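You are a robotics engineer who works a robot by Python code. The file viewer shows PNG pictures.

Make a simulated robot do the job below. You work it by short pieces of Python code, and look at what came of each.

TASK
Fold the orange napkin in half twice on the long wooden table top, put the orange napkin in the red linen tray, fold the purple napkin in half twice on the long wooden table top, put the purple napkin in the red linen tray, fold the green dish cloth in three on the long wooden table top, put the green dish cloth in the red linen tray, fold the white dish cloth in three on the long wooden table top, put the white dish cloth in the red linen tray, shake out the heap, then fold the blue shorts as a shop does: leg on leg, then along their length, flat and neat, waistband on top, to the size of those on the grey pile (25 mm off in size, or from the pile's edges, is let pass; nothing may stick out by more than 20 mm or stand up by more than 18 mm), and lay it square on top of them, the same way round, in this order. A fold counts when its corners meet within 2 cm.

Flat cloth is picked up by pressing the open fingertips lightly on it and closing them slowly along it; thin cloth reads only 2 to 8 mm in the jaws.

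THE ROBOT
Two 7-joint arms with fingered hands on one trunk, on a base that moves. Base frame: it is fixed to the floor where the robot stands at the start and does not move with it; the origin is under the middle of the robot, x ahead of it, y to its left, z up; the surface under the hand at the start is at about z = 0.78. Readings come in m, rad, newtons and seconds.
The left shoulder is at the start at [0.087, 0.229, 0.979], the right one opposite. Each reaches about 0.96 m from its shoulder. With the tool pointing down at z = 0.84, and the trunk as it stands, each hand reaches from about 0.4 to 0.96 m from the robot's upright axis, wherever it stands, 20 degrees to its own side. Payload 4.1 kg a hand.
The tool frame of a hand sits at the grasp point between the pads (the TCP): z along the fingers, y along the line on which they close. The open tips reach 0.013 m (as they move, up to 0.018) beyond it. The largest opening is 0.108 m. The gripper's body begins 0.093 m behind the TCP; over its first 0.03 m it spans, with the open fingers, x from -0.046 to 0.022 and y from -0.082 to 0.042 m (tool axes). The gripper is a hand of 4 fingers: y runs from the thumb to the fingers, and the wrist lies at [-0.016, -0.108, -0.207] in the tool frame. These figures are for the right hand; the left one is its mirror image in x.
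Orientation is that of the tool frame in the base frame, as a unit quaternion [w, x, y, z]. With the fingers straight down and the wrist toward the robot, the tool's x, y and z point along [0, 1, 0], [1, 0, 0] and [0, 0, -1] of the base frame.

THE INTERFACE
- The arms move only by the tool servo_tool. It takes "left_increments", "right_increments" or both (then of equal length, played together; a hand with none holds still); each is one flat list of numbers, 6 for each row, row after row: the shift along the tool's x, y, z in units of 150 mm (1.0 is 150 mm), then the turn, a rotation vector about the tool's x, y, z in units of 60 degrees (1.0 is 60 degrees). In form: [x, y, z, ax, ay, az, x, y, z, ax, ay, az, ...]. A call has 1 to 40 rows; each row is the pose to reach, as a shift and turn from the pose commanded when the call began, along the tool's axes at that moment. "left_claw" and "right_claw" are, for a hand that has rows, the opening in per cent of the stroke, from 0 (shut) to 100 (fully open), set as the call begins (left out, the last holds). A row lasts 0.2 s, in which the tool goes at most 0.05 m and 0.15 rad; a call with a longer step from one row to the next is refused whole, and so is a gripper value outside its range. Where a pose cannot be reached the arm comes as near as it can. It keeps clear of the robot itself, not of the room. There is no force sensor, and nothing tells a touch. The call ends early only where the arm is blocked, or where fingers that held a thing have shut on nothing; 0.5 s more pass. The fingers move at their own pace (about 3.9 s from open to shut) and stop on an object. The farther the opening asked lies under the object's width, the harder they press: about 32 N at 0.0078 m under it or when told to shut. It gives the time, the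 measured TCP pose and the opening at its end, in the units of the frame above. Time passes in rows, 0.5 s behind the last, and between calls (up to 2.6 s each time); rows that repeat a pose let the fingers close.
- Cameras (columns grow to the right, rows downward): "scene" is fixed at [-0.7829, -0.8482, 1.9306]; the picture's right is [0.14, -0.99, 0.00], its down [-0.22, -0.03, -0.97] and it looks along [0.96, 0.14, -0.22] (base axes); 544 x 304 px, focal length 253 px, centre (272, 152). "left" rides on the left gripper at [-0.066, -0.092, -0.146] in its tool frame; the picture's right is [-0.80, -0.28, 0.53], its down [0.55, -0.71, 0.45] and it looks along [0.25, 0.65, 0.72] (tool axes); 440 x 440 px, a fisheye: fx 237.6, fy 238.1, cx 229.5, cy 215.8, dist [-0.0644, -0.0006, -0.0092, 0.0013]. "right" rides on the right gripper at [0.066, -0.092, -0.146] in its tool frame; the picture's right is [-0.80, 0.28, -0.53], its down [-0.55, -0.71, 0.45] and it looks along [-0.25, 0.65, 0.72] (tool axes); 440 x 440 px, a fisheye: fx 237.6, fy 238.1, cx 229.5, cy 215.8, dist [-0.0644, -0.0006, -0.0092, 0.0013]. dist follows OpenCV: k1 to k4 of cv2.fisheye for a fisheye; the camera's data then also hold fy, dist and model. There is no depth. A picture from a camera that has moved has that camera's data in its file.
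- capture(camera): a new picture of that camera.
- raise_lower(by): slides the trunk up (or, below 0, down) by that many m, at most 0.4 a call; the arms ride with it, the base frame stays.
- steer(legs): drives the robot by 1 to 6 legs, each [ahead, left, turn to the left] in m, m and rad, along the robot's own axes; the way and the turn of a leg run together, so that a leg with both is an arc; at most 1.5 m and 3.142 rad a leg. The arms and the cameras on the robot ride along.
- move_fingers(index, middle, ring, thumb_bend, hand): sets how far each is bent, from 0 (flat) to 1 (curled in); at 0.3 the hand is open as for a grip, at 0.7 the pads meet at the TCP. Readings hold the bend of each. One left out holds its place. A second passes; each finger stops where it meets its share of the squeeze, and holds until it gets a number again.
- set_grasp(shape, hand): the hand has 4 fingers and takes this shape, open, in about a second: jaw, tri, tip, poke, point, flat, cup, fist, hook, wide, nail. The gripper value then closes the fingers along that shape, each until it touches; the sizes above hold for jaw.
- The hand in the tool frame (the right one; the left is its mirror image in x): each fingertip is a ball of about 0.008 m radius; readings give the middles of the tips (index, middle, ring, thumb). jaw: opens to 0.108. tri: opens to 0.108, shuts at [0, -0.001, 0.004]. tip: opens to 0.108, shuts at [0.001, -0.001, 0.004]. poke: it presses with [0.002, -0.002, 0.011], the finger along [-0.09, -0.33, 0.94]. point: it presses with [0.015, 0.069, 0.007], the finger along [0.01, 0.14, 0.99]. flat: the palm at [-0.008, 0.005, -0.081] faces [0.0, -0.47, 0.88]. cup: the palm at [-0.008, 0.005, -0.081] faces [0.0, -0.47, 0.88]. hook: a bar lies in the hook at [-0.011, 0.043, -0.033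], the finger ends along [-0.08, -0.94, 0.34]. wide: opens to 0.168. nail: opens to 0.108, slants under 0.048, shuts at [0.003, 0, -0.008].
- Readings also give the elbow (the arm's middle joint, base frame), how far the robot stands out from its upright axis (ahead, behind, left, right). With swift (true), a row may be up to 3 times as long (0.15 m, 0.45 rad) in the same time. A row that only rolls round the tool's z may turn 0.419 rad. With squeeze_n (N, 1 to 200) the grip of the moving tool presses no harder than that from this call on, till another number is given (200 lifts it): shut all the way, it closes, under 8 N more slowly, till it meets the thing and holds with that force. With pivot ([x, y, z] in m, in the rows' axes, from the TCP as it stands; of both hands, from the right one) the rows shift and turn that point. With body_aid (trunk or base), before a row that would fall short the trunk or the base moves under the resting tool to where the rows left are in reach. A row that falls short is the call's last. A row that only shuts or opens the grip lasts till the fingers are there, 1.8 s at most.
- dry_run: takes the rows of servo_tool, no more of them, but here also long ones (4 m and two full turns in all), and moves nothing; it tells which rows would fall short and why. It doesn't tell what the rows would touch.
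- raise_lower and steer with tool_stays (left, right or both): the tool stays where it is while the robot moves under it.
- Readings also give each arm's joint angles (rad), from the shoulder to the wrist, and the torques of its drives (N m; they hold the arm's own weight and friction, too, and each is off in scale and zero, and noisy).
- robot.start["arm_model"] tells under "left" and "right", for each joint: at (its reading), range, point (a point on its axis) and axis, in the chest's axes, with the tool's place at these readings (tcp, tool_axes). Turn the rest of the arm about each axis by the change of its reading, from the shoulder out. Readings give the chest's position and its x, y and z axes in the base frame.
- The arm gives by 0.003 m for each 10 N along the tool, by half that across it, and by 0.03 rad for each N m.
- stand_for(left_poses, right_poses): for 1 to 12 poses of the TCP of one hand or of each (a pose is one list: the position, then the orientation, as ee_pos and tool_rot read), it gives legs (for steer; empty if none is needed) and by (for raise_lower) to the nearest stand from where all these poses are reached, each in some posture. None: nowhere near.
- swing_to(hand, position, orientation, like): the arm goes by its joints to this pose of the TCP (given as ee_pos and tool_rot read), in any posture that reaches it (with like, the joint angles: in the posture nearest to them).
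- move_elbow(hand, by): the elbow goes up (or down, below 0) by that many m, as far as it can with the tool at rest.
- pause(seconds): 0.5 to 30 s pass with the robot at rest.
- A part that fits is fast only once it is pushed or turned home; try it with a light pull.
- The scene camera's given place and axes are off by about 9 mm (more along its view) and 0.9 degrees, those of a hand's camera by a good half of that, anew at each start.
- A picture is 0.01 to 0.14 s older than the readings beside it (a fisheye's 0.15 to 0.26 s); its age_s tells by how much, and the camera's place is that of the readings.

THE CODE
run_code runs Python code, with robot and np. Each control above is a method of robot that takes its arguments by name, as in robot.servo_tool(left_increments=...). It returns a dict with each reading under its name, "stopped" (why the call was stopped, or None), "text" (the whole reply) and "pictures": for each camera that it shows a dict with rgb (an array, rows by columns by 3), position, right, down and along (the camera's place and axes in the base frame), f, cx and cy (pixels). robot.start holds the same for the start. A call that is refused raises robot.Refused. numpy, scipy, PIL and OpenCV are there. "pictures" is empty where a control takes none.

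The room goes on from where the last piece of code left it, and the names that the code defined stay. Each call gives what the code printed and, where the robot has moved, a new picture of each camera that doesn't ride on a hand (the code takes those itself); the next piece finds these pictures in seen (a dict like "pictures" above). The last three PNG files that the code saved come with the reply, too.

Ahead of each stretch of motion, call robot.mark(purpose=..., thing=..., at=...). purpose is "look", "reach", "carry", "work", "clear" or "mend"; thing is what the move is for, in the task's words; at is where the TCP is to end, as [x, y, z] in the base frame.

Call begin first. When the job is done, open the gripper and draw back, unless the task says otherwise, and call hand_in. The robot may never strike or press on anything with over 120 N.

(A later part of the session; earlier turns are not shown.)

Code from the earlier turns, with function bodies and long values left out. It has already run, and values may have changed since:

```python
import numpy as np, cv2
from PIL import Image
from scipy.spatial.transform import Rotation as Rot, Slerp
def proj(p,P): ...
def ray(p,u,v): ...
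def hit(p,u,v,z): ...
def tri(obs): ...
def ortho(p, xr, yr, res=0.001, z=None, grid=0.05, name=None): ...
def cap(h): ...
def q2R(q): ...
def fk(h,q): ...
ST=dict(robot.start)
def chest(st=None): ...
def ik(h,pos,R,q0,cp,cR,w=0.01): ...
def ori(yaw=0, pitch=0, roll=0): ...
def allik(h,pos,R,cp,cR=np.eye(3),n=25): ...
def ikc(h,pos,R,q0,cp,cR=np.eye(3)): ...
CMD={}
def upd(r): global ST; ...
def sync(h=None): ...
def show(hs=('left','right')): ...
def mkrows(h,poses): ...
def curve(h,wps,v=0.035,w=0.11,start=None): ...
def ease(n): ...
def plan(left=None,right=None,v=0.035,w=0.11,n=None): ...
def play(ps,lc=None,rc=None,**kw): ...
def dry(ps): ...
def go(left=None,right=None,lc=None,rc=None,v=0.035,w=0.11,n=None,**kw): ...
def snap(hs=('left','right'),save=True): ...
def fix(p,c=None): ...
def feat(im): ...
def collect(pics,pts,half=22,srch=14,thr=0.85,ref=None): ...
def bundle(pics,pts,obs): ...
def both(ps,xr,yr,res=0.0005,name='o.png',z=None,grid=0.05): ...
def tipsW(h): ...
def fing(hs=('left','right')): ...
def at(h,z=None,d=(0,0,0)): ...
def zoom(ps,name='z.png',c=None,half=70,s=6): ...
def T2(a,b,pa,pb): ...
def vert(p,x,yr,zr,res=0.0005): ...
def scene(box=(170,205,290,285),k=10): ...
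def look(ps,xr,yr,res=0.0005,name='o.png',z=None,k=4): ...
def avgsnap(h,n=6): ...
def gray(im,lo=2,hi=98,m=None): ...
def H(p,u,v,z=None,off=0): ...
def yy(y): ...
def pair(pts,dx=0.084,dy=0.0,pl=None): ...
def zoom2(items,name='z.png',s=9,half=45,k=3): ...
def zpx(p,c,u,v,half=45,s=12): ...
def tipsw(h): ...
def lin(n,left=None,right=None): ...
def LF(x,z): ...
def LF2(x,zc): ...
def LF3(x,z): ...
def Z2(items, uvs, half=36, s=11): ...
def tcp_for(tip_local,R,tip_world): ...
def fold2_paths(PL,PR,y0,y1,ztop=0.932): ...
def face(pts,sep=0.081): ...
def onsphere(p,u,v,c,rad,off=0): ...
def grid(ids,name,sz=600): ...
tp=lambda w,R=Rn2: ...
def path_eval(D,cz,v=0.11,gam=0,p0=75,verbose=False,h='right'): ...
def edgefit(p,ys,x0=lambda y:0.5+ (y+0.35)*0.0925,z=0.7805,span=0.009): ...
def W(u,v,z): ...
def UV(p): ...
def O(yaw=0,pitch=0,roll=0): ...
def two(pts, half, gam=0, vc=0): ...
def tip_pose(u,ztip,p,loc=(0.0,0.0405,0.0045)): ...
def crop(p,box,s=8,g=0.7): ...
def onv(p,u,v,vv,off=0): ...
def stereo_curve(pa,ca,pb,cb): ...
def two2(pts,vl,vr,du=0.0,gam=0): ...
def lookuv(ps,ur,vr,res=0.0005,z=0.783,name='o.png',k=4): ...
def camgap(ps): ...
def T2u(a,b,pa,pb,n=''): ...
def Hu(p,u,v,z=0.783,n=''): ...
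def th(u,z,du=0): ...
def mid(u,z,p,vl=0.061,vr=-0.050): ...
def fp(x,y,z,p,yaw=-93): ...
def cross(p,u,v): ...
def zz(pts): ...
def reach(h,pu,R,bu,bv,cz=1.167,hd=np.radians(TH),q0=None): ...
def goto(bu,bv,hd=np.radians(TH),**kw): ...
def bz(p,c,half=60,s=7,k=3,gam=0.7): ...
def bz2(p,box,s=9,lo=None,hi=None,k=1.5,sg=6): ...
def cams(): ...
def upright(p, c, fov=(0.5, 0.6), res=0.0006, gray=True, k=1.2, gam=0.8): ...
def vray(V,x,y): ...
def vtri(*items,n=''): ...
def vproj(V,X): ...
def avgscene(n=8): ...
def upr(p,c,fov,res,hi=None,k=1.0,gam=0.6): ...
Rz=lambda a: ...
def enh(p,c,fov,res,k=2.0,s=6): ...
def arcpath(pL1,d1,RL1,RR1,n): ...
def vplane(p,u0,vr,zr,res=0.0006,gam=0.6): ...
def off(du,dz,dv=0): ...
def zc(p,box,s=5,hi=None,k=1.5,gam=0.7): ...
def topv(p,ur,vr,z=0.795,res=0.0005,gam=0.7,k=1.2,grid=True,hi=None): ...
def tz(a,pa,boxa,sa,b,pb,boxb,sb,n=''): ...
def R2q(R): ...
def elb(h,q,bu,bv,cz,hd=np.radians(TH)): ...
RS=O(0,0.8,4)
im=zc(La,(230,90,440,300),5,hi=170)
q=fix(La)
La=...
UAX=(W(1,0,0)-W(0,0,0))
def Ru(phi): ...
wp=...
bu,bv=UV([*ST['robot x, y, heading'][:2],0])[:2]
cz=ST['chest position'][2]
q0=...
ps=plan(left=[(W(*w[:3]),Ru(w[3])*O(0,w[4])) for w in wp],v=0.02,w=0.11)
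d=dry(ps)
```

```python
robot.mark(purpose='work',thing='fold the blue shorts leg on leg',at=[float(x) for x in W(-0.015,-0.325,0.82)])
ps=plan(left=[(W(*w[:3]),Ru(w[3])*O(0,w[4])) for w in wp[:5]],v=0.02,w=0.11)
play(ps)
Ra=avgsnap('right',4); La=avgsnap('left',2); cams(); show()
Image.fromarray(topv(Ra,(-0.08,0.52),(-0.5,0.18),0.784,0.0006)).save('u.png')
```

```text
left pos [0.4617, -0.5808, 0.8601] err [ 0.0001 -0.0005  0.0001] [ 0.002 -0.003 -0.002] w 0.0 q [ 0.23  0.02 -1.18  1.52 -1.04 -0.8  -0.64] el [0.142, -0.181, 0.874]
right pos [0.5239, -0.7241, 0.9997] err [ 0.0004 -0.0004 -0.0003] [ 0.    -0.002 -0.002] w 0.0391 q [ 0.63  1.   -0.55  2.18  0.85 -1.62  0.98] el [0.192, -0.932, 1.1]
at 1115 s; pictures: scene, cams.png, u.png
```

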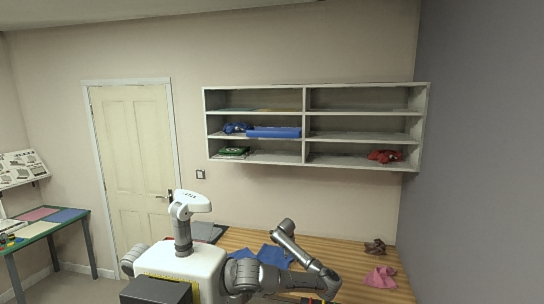

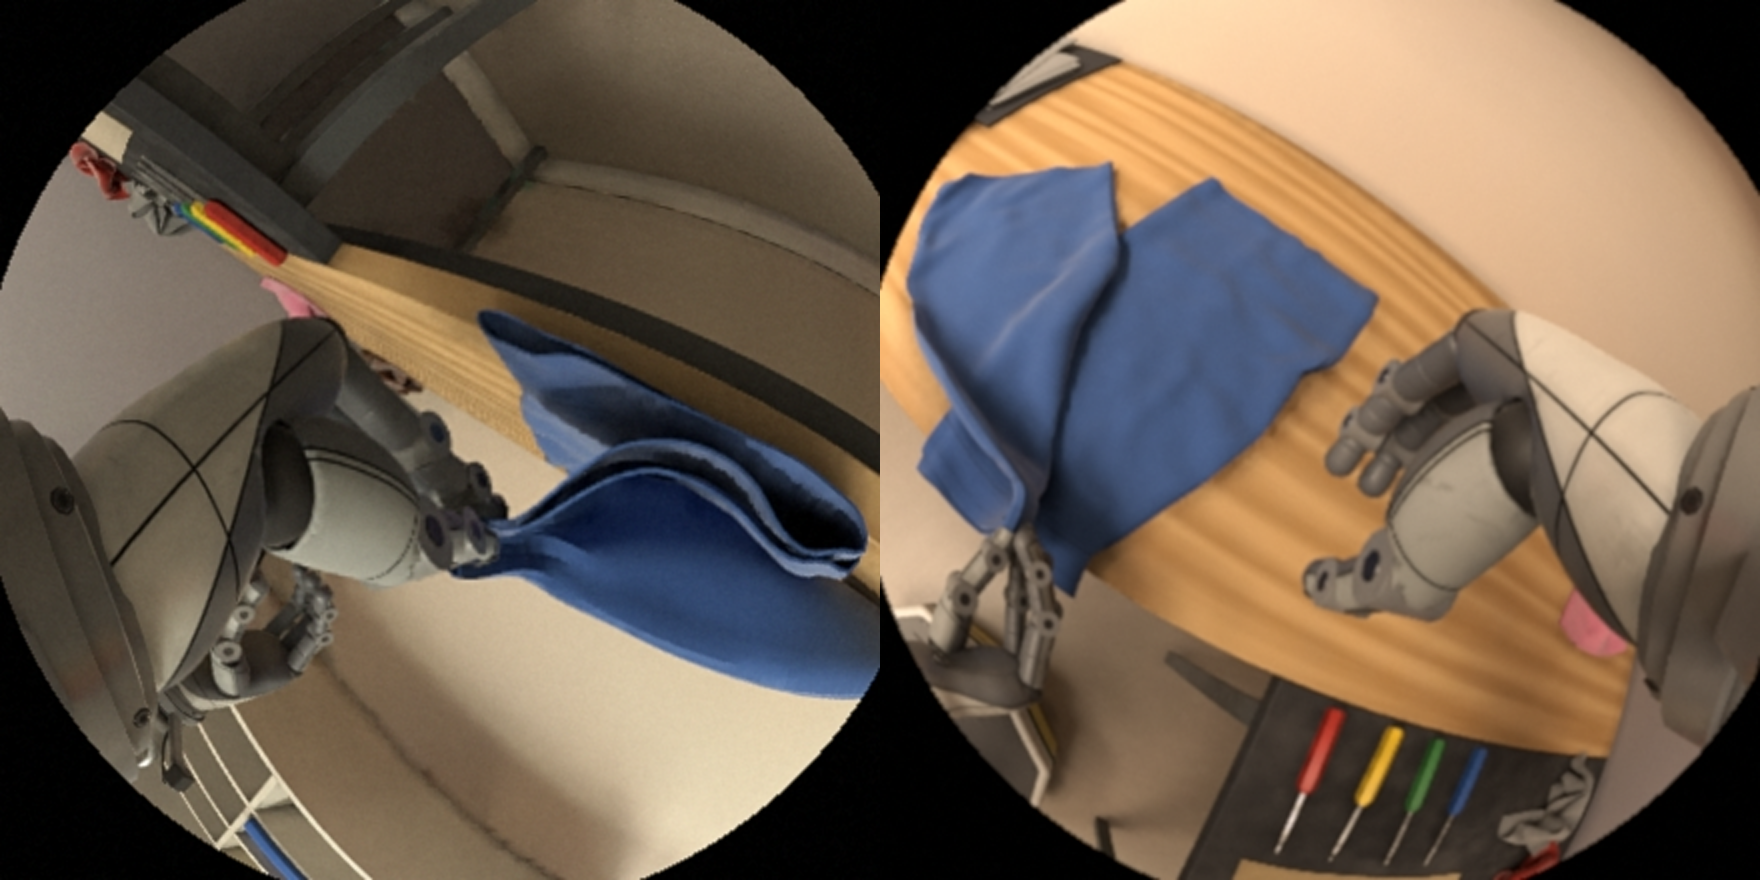

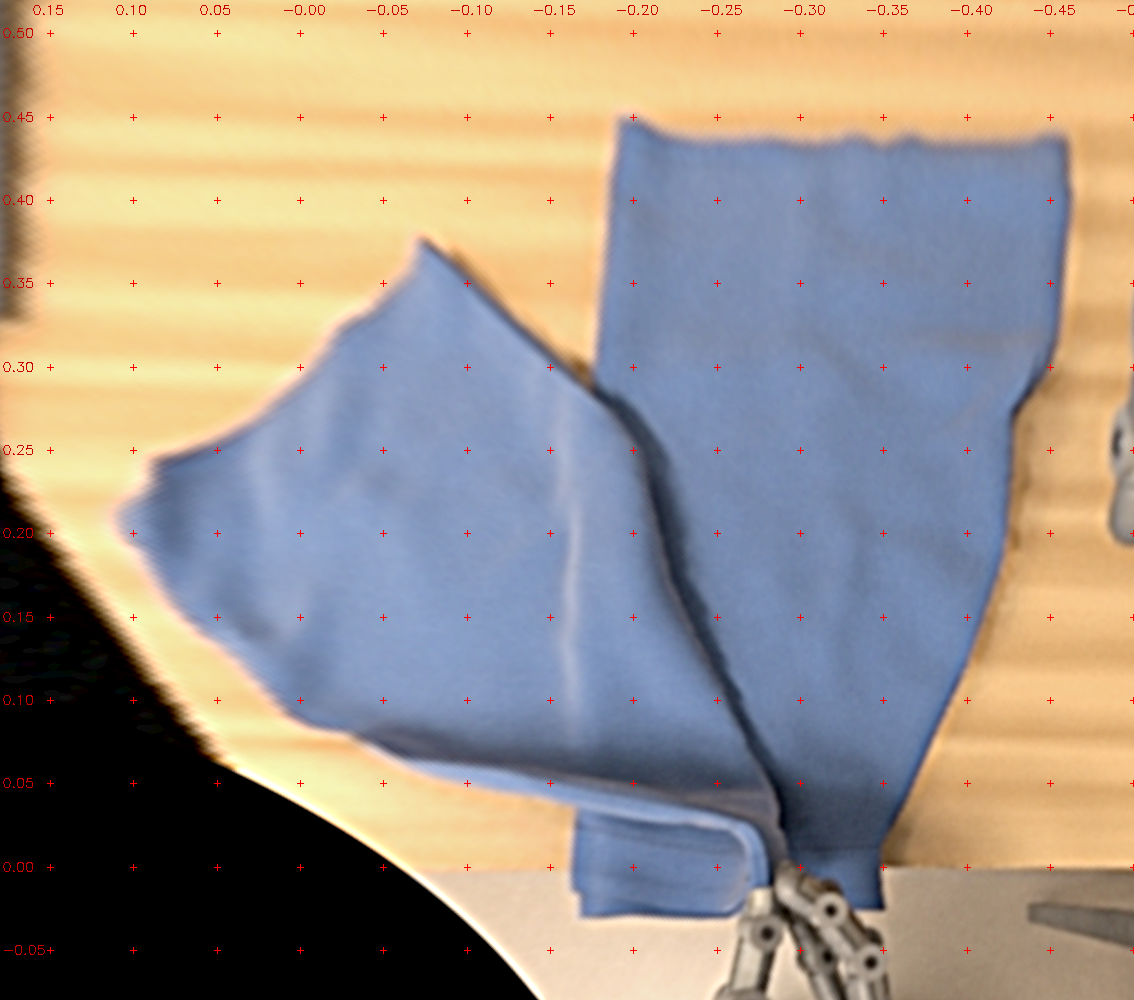

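```python
RE=Ru(132)*O(0,82)
ps=plan(left=[(W(-0.014,-0.318,0.833),Ru(125)*O(0,82)),(W(-0.013,-0.327,0.813),RE)],v=0.012)
d=dry(ps)
if 'every row is in reach' in d['text']:
    play(ps)
    Ra=avgsnap('right',4); La=avgsnap('left',4); cams(); show(('left',))
    Image.fromarray(np.hstack([topv(Ra,(-0.08,0.14),(-0.40,-0.12),0.79,0.0003),vplane(La,-0.026,(-0.13,-0.39),(0.95,0.73),0.0003)[:734]])).save('u.png')
```

```text
every row is in reach
left fingertips at the last pose, as now bent (base frame): [[0.467, -0.6, 0.802], [0.465, -0.612, 0.817], [0.46, -0.623, 0.834], [0.465, -0.6, 0.815]]
left pos [0.4613, -0.6046, 0.8135] err [-0.     -0.0002  0.0005] [-0.001 -0.002 -0.   ] w 0.0 q [ 0.37 -0.03 -1.33  1.34 -0.92 -0.98 -0.73] el [0.181, -0.208, 0.889]
at 1117 s; pictures: scene, cams.png, u.png
```

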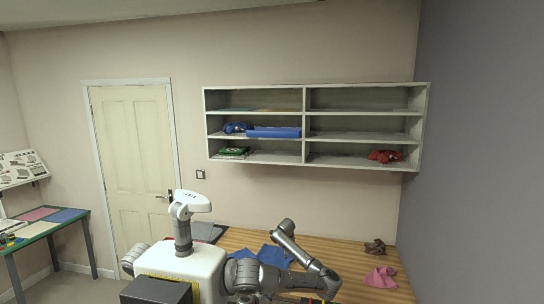

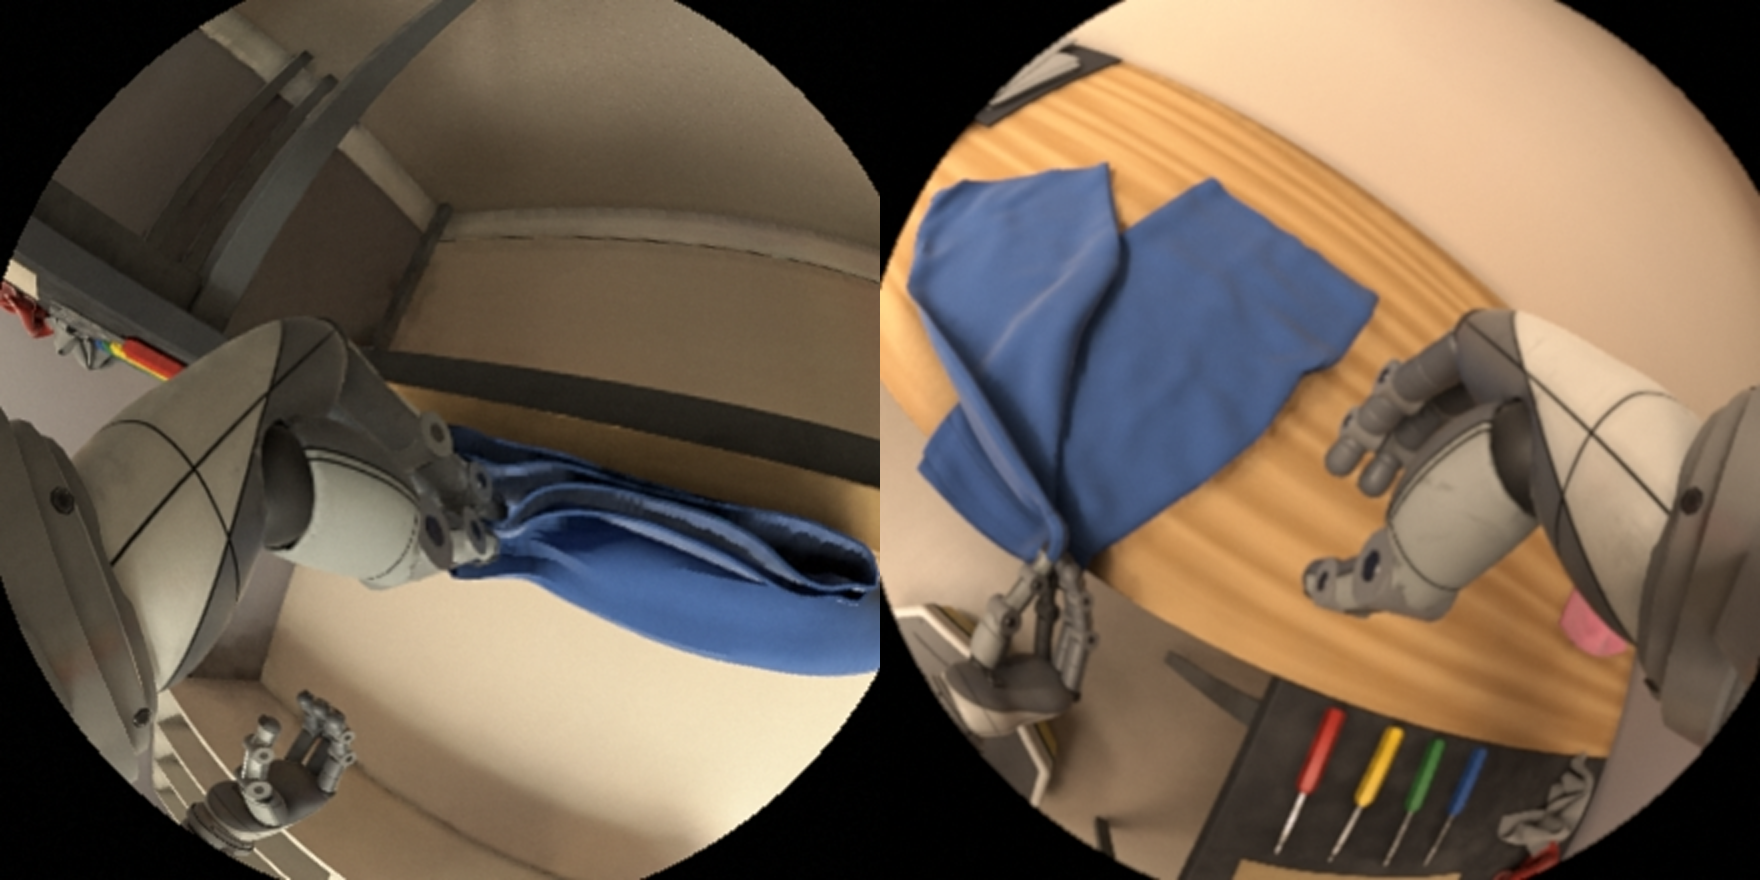

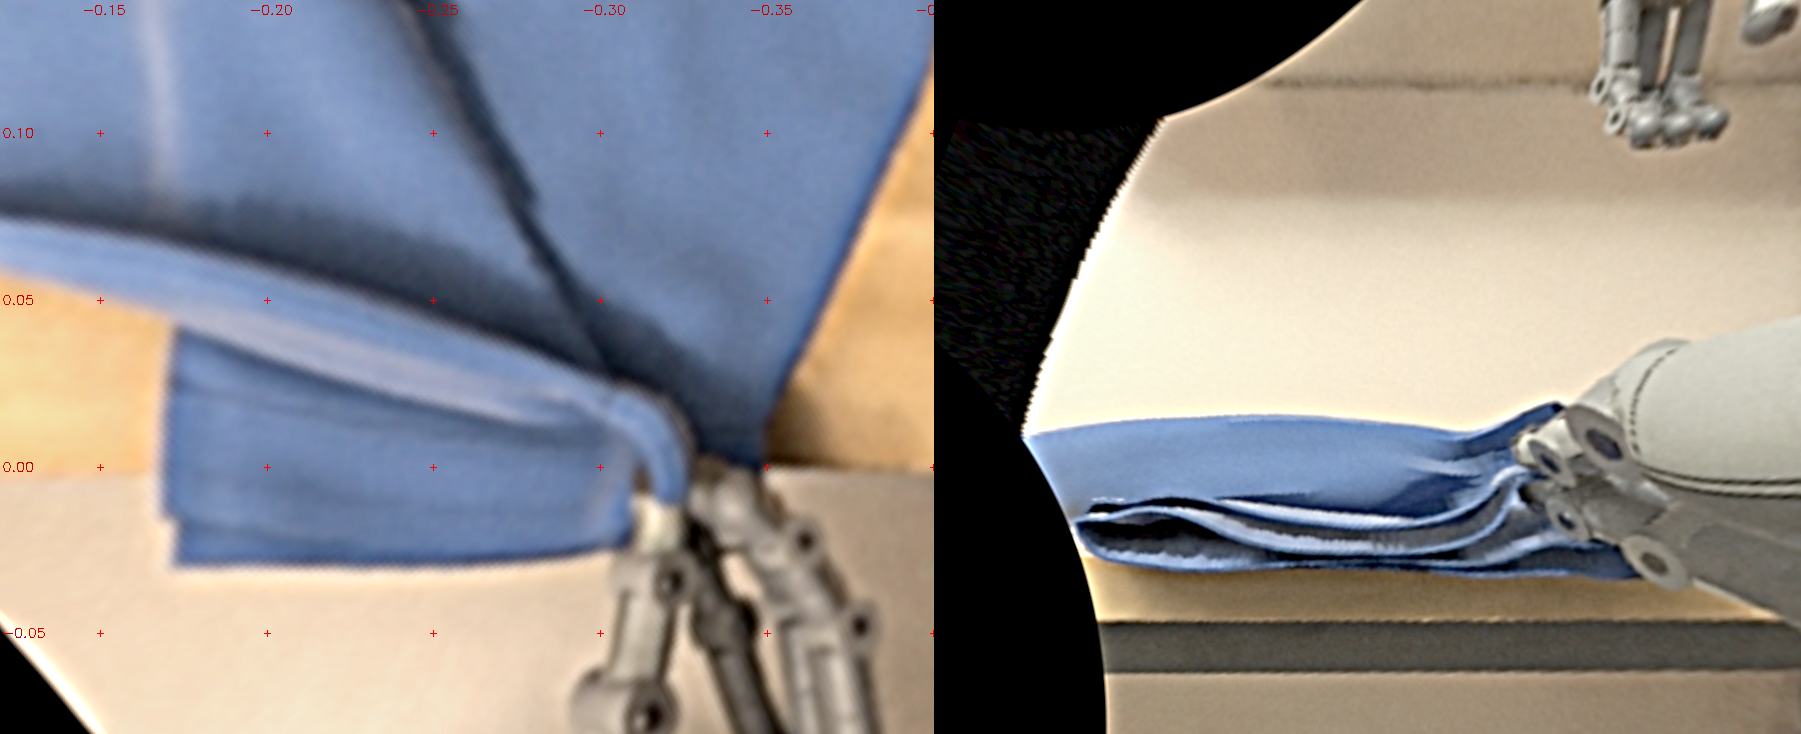

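```python
Image.fromarray(topv(Ra,(0.0,0.45),(-0.25,0.18),0.784,0.0005)).save('u.png')
q0=np.array(ST['right_joint angles'])
for p,R in [((0.19,0.07,0.87),O(38,6)),((0.205,0.085,0.79),O(40,1)),((0.27,0.0,0.93),O(28,15)),((0.36,-0.19,1.03),O(10,30)),((0.41,-0.34,0.95),O(0,30)),((0.425,-0.45,0.80),O(-5,28))]:
    q0,e,m=reach('right',p,R,bu,bv,cz,q0=q0); print(p,round(e,3),round(m,2),np.round(q0,2),elb('right',q0,bu,bv,cz))
ps=plan(right=[(W(0.12,-0.2,0.99),O(20,2)),(W(0.17,0.03,0.90),O(38,4)),(W(0.205,0.085,0.79),O(40,1))],v=0.035)
d=dry(ps)
```

```text
(0.19, 0.07, 0.87) 0.0 0.43 [ 1.24  0.03 -1.37  0.97  0.73 -0.74  0.81] [-0.105 -0.293  1.116]
(0.205, 0.085, 0.79) 0.127 0.13 [ 1.35 -0.27 -1.86  0.37  1.54 -0.42  0.43] [-0.151 -0.187  1.12 ]
(0.27, 0.0, 0.93) 0.0 0.49 [ 1.14  0.09 -1.04  0.98  0.45 -0.79  0.77] [-0.107 -0.324  1.094]
(0.36, -0.19, 1.03) 0.0 0.79 [ 1.1   0.39 -0.96  1.14  0.15 -0.78  1.08] [-0.1   -0.441  1.108]
(0.41, -0.34, 0.95) 0.0 0.74 [ 1.03  0.4  -0.91  0.77  0.03 -0.51  1.17] [-0.111 -0.453  1.09 ]
(0.425, -0.45, 0.8) 0.419 0.13 [ 1.12  0.36 -2.24  0.17 -0.25 -0.13  2.79] [-0.114 -0.44   1.08 ]
right hand would fall short: row 20 (row 20: the arm is stretched; short by 0.018 m and 0.017 rad; the last pose is in reach with the trunk moved by -0.05 m; with body_aid the robot looks for a place from which the rows are in reach)
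right fingertips at the last pose, as now bent (base frame): [[0.734, -0.191, 0.786], [0.746, -0.206, 0.786], [0.756, -0.221, 0.79], [0.695, -0.232, 0.786]]
at 1117 s; pictures: scene, u.png
```

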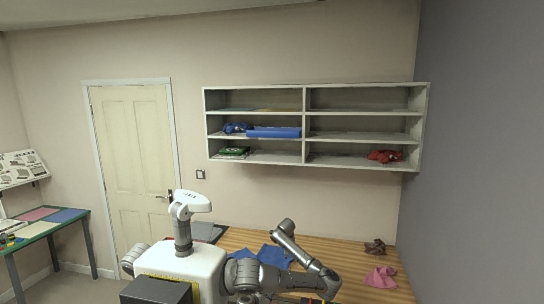

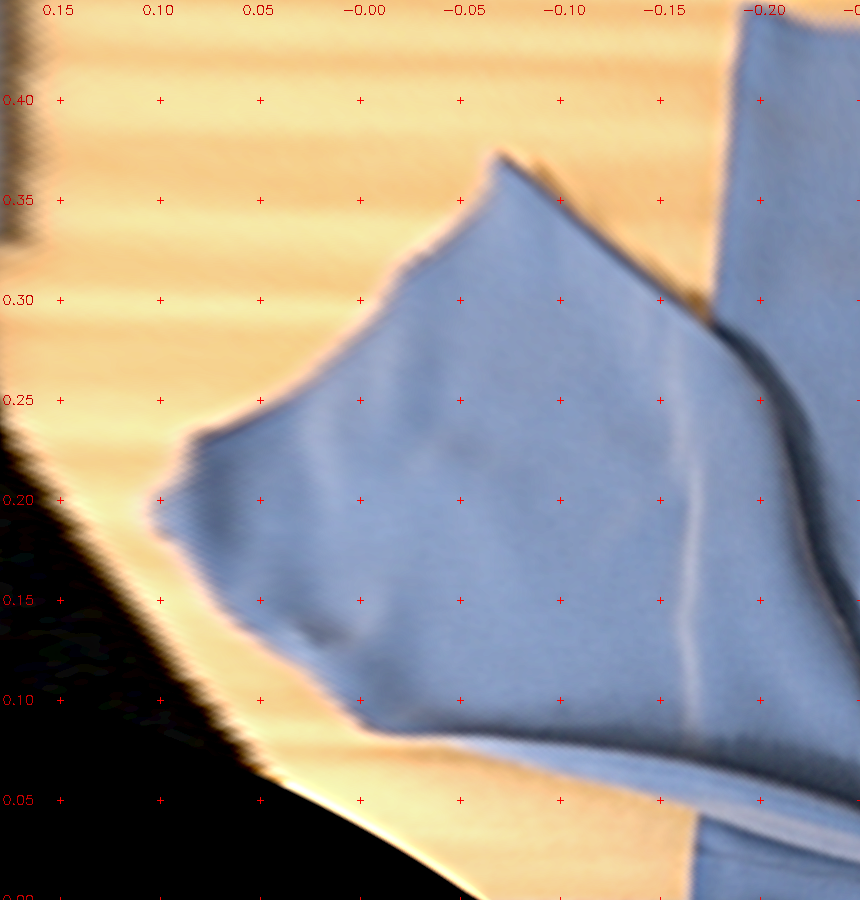

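```python
for bu_,cz_ in [(-0.541,1.167),(-0.51,1.167),(-0.51,1.19),(-0.49,1.19)]:
    q0=np.array([1.1,0.1,-1.0,1.0,0.5,-0.8,0.8]); o=[]
    for p,R in [((0.20,0.08,0.79),O(40,1)),((0.425,-0.45,0.80),O(-5,28)),((0.425,-0.45,0.80),O(-5,38)),((0.425,-0.45,0.80),O(-5,48))]:
        q,e,m=reach('right',p,R,bu_,bv,cz_,q0=q0); o.append((round(float(e),3),round(float(q[3]),2)))
    ql,e,m=reach('left',(-0.013,-0.327,0.813),RE,bu_,bv,cz_)
    print(bu_,cz_,o,'L',round(e,3),round(m,2),np.round(ql,2),elb('left',ql,bu_,bv,cz_))
# self-clearance of the left arm if the base were nearer / trunk lower: shift the target instead
for du,dz in [(-0.03,0.055),(-0.05,0.055),(-0.03,0.077)]:
    ps=plan(left=[(CMD['left'][0]+off(du,dz),RE)]); d=robot.dry_run(left_increments=mkrows('left',ps['left'])); print(du,dz,d['text'].split('\n')[0])
```

```text
-0.541 1.167 [(0.001, 0.73), (0.091, 0.18), (0.007, 0.25), (0.0, 0.46)] L 0.0 0.41 [ 0.5   0.01 -1.38  1.57 -0.72 -1.19 -0.85] [-0.281  0.048  0.831]
-0.51 1.167 [(0.0, 0.97), (0.0, 0.63), (0.002, 0.49), (0.0, 0.67)] L 0.0 0.4 [ 0.41 -0.01 -1.39  1.61 -0.78 -1.21 -0.9 ] [-0.28   0.045  0.818]
-0.51 1.19 [(0.0, 0.91), (0.001, 0.48), (0.004, 0.36), (0.0, 0.62)] L 0.0 0.4 [ 0.4  -0.   -1.4   1.55 -0.82 -1.16 -0.84] [-0.286  0.047  0.838]
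-0.49 1.19 [(0.0, 1.02), (0.0, 0.71), (0.001, 0.58), (0.0, 0.73)] L 0.0 0.39 [ 0.34 -0.01 -1.4   1.57 -0.86 -1.17 -0.87] [-0.286  0.046  0.831]
-0.03 0.055 every row is in reach
-0.05 0.055 every row is in reach
-0.03 0.077 every row is in reach
at 1117 s; pictures: scene
```

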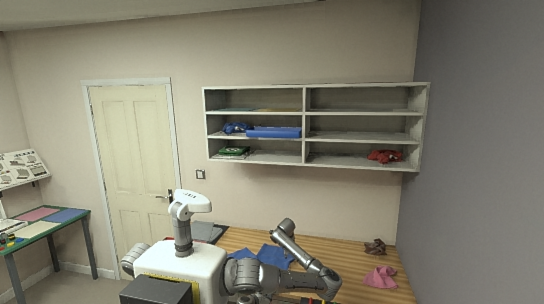

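```python
robot.mark(purpose='reach',thing='blue shorts, hem corner',at=[float(x) for x in W(0.20,0.08,0.79)])
cl=CMD['left']
r=upd(robot.steer(legs=[[0.058,0,0]],tool_stays='left')); sync(); bu,bv=UV([*ST['robot x, y, heading'][:2],0])[:2]
print(r['stopped'],bu,bv,[np.round(UV(CMD[h][0]),4) for h in CMD])
ps=plan(right=[(W(0.14,-0.2,1.0),O(20,2)),(W(0.175,0.03,0.92),O(38,4)),(W(0.195,0.065,0.86),O(42,3))],v=0.035)
d=dry(ps)
if 'every row is in reach' in d['text']:
    play(ps,rc=40)
    Ra=avgsnap('right',6); La=avgsnap('left',2); cams(); show(); H19=[La,Ra]
    Image.fromarray(topv(Ra,(0.08,0.36),(-0.08,0.2),0.784,0.0003)).save('u.png')
```

```text
None -0.48017656399728637 -0.1494365329755744 [array([-0.0135, -0.3274,  0.813 ]), array([ 0.1177, -0.4399,  0.9999])]
every row is in reach
right fingertips at the last pose, as now bent (base frame): [[0.722, -0.21, 0.856], [0.734, -0.225, 0.856], [0.745, -0.239, 0.861], [0.684, -0.252, 0.855]]
left pos [0.4608, -0.604, 0.8132] err [0.     0.0007 0.0002] [-0.002  0.002 -0.001] w 0.0 q [ 0.27 -0.02 -1.4   1.42 -0.99 -1.05 -0.75] el [0.203, -0.205, 0.878]
right pos [0.7053, -0.2329, 0.8595] err [ 0.0004  0.0005 -0.0005] [-0.001 -0.     0.001] w 0.0428 q [ 1.05  0.05 -1.14  1.2   0.56 -0.97  0.65] el [0.407, -0.586, 1.058]
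at 1124 s; pictures: scene, cams.png, u.png
```

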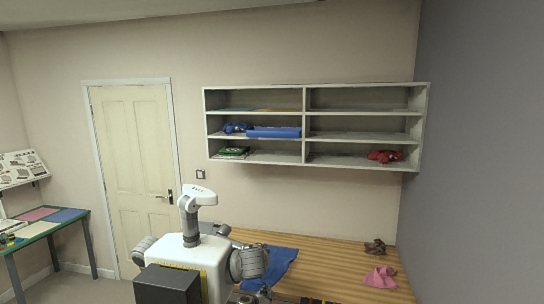

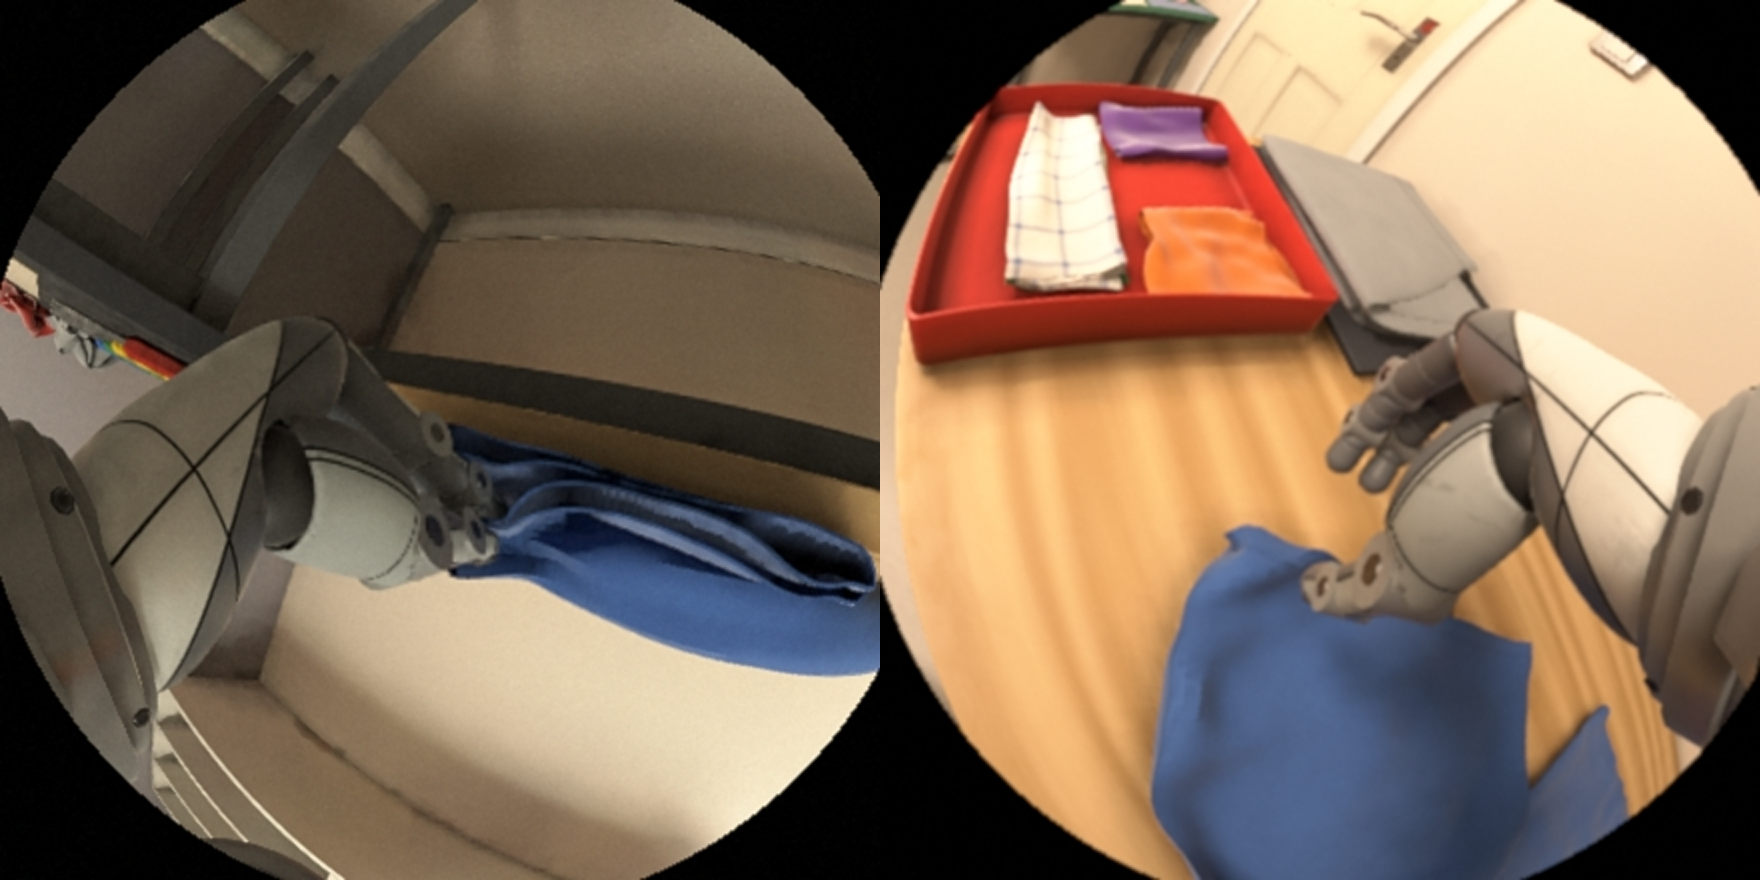

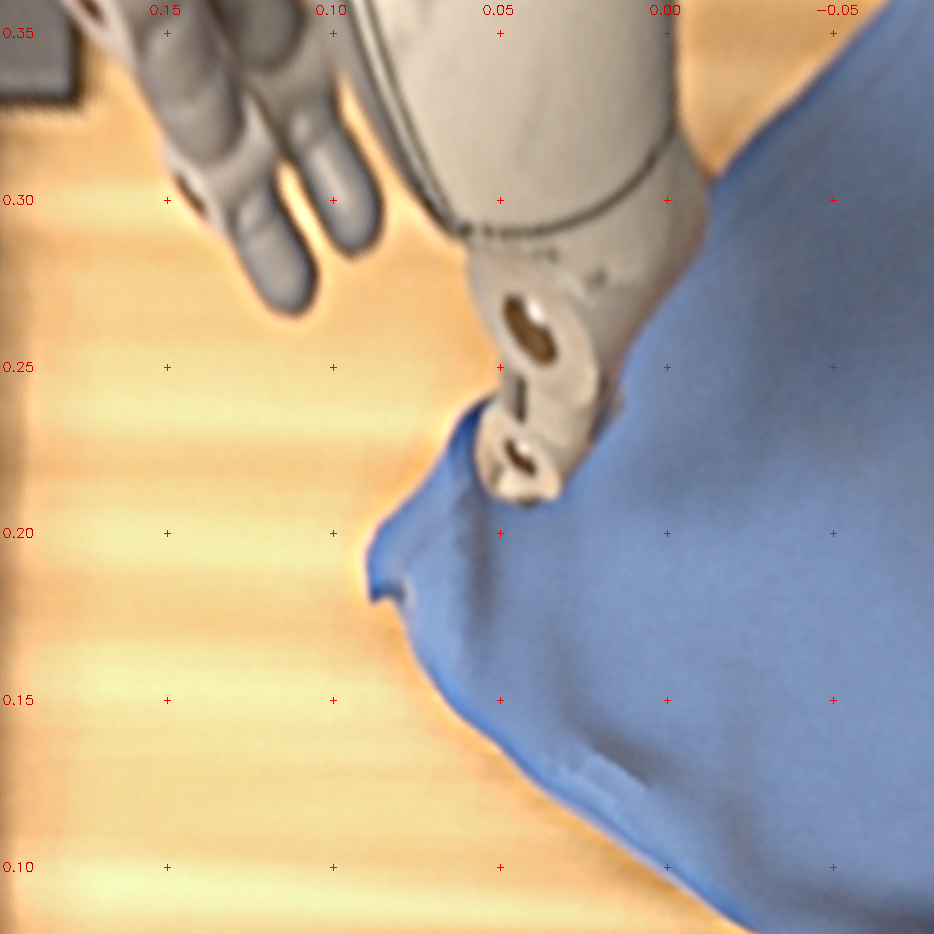

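```python
RP=O(72,-1.0)
ps=plan(right=[(W(0.187,0.080,0.825),O(64,0)),(W(0.186,0.083,0.800),RP),(W(0.186,0.083,0.7925),RP)],v=0.013,w=0.1)
d=dry(ps)
if 'every row is in reach' in d['text']:
    play(ps,rc=34)
    Ra=avgsnap('right',4); show(('right',)); print(np.round([UV(t) for t in tipsw('right')],4))
    Image.fromarray(zc(Ra,(120,170,320,370),5)).save('z.png')
```

```text
every row is in reach
right fingertips at the last pose, as now bent (base frame): [[0.701, -0.185, 0.787], [0.719, -0.191, 0.787], [0.736, -0.198, 0.79], [0.688, -0.243, 0.789]]
right pos [0.6982, -0.2137, 0.7932] err [0.0006 0.001  0.0007] [-0.001 -0.001  0.003] w 0.0384 q [ 1.21 -0.06 -1.3   0.8   1.33 -0.72 -0.24] el [0.42, -0.532, 1.1]
[[0.1855 0.1113 0.7886]
 [0.2042 0.1059 0.7888]
 [0.2208 0.1021 0.7927]
 [0.1805 0.0583 0.7907]]
at 1126 s; pictures: scene, z.png
```

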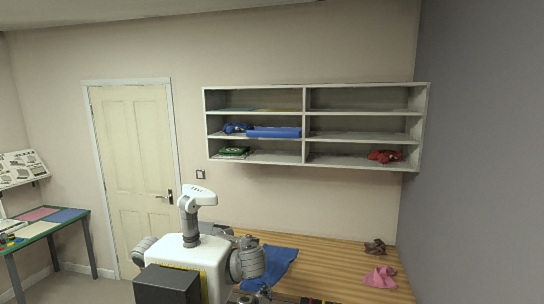

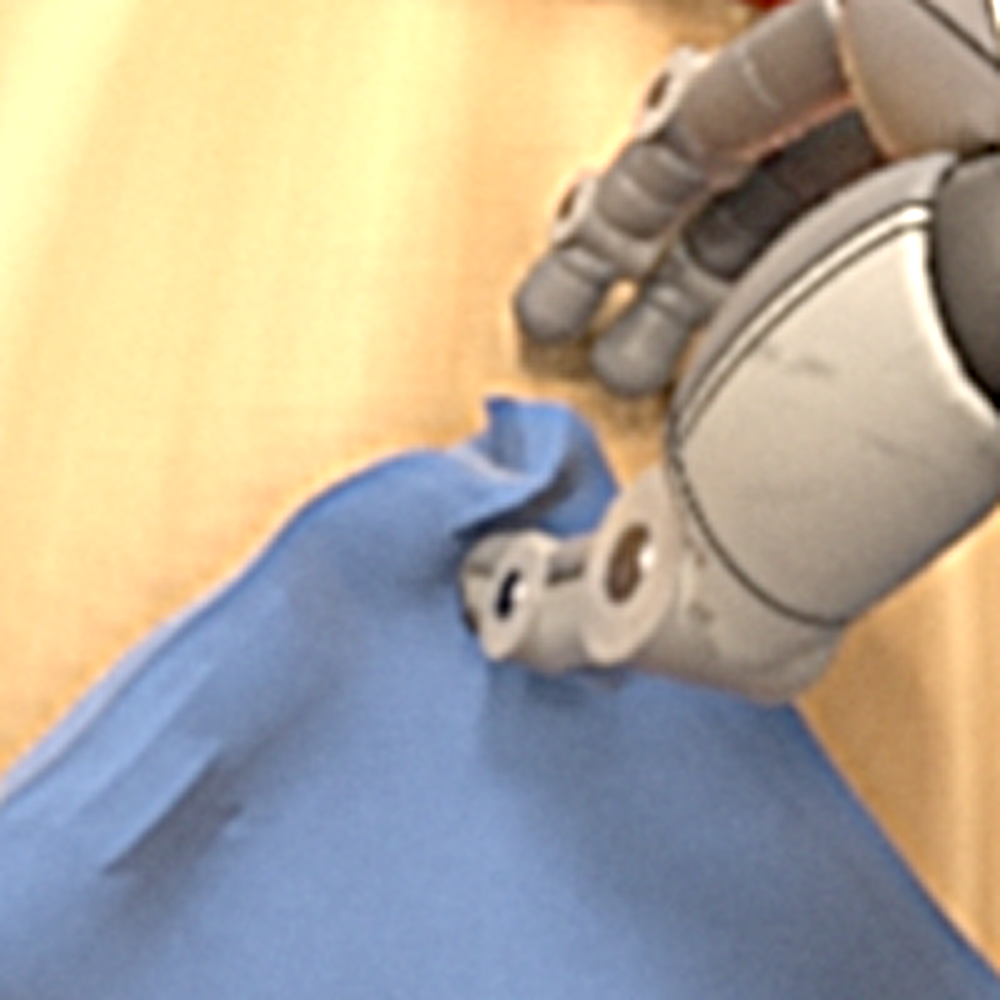

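```python
p0=CMD['right'][0]; yv=RP.apply([0,1,0]); yv[2]=0
rows=[(p0-yv*min(0.0016*i,0.009)+np.array([0,0,0.0004]),RP) for i in range(1,11)]
r=play({'right':rows},rc=0,squeeze_n=16)
Ra=avgsnap('right',4); fing(('right',))
Image.fromarray(zc(Ra,(120,170,320,370),5)).save('z.png')
E1p=np.array([-0.013,-0.327,0.813]); CR=np.array([0.26,-0.163,0.785])
wpH=[((0.195,0.06,0.83),O(70,5)),((0.245,-0.02,0.93),O(58,14)),((0.32,-0.13,1.015),O(46,24)),((0.385,-0.25,1.01),O(38,32)),((0.418,-0.36,0.93),O(33,38))]
for p,R in wpH: print(p,round(np.linalg.norm(np.array(p)-E1p),3),round(np.linalg.norm(np.array(p)-CR),3))
psH=plan(right=[(W(*p),R) for p,R in wpH+[((0.425,-0.42,0.86),O(31,40)),((0.425,-0.445,0.812),O(30,40))]],v=0.025); d=dry(psH)
```

```text
right w 0.0 bend [0.71, 0.71, 0.72, 0.68] tips [[0.0078, 0.0027, 0.0039], [-0.01, 0.0032, 0.005], [-0.028, 0.0, -0.0007], [-0.0001, -0.0126, 0.0035]] tq [24.7, 0.36, 6.29, 5.52, -0.73, 0.4, -0.23]
(0.195, 0.06, 0.83) 0.44 0.237
(0.245, -0.02, 0.93) 0.418 0.204
(0.32, -0.13, 1.015) 0.436 0.24
(0.385, -0.25, 1.01) 0.451 0.272
(0.418, -0.36, 0.93) 0.448 0.291
right hand would fall short: row 31, 32, 33 (row 31: the arm is stretched; short by 0.016 m and 0.0 rad; the last pose is in reach with the trunk moved by -0.05 m; with body_aid the robot looks for a place from which the rows are in reach)
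right fingertips at the last pose, as now bent (base frame): [[0.888, -0.754, 0.811], [0.896, -0.77, 0.81], [0.899, -0.788, 0.812], [0.881, -0.766, 0.801]]
at 1129 s; pictures: scene, z.png
```

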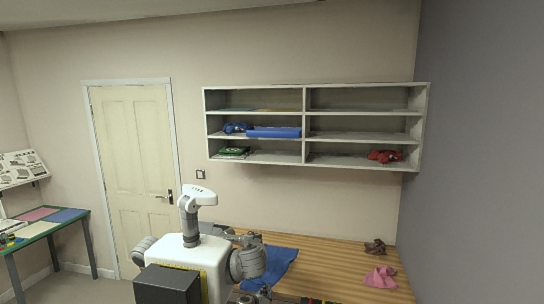

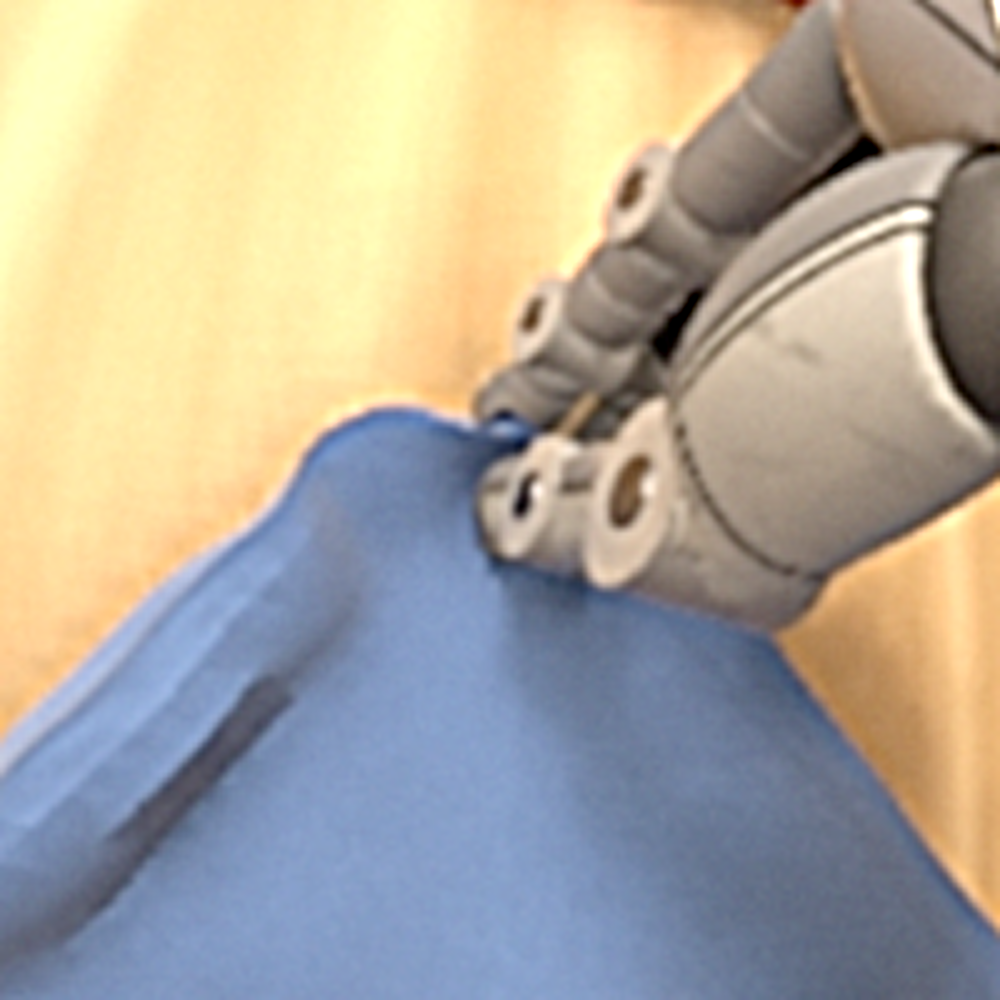

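```python
for yw,pt in [(22,42),(16,42),(10,42),(16,48),(22,50)]:
    wpH=[((0.195,0.06,0.83),O(70,5)),((0.245,-0.02,0.93),O(56,14)),((0.32,-0.13,1.015),O(42,24)),((0.385,-0.25,1.01),O(30,32)),((0.418,-0.36,0.93),O(yw+5,pt-3)),((0.425,-0.42,0.86),O(yw+1,pt)),((0.427,-0.453,0.805),O(yw,pt))]
    psH=plan(right=[(W(*p),R) for p,R in wpH],v=0.025); d=robot.dry_run(right_increments=mkrows('right',psH['right'])); print(yw,pt,len(psH['right']),d['text'].split('\n')[0][:130])
```

```text
22 42 33 right hand would fall short: row 32, 33 (row 32: the arm is stretched; short by 0.013 m and 0.0 rad; the last pose is in reach wit
16 42 33 every row is in reach
10 42 33 every row is in reach
16 48 33 right hand would fall short: row 32, 33 (row 32: the arm is stretched; short by 0.006 m and 0.0 rad; the last pose is in reach wit
22 50 33 right hand would fall short: row 31, 32, 33 (row 31: the arm is stretched; short by 0.009 m and 0.0 rad; the last pose is in reach
at 1129 s; pictures: scene
```

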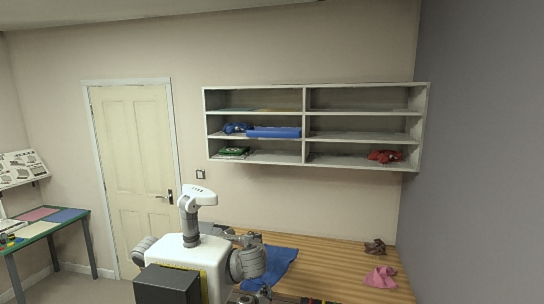

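```python
robot.mark(purpose='work',thing='fold the blue shorts leg on leg',at=[float(x) for x in W(0.425,-0.45,0.81)])
wpH=[((0.195,0.06,0.83),O(70,5)),((0.245,-0.02,0.93),O(58,10)),((0.32,-0.13,1.015),O(46,16)),((0.385,-0.25,1.01),O(34,24)),((0.405,-0.31,0.975),O(28,30))]
ps=plan(right=[(W(*p),R) for p,R in wpH],v=0.025); d=dry(ps)
if 'every row is in reach' in d['text']:
    play(ps)
    Ra=avgsnap('right',4); La=avgsnap('left',3); cams(); show(); scene((205,205,315,300),10)
```

```text
every row is in reach
right fingertips at the last pose, as now bent (base frame): [[0.881, -0.617, 0.973], [0.888, -0.633, 0.972], [0.89, -0.652, 0.975], [0.872, -0.629, 0.965]]
left pos [0.4609, -0.6046, 0.8129] err [ 0.0001  0.0001 -0.0001] [-0.002  0.002 -0.001] w 0.0 q [ 0.27 -0.02 -1.4   1.42 -0.99 -1.05 -0.75] el [0.203, -0.205, 0.877]
right pos [0.8792, -0.6264, 0.9746] err [ 0.0001 -0.0001 -0.0004] [-0.002 -0.002  0.   ] w 0.0 q [ 0.98  0.7  -1.    1.25  0.68 -0.36  0.56] el [0.376, -0.825, 1.111]
at 1135 s; pictures: scene, cams.png, s.png
```

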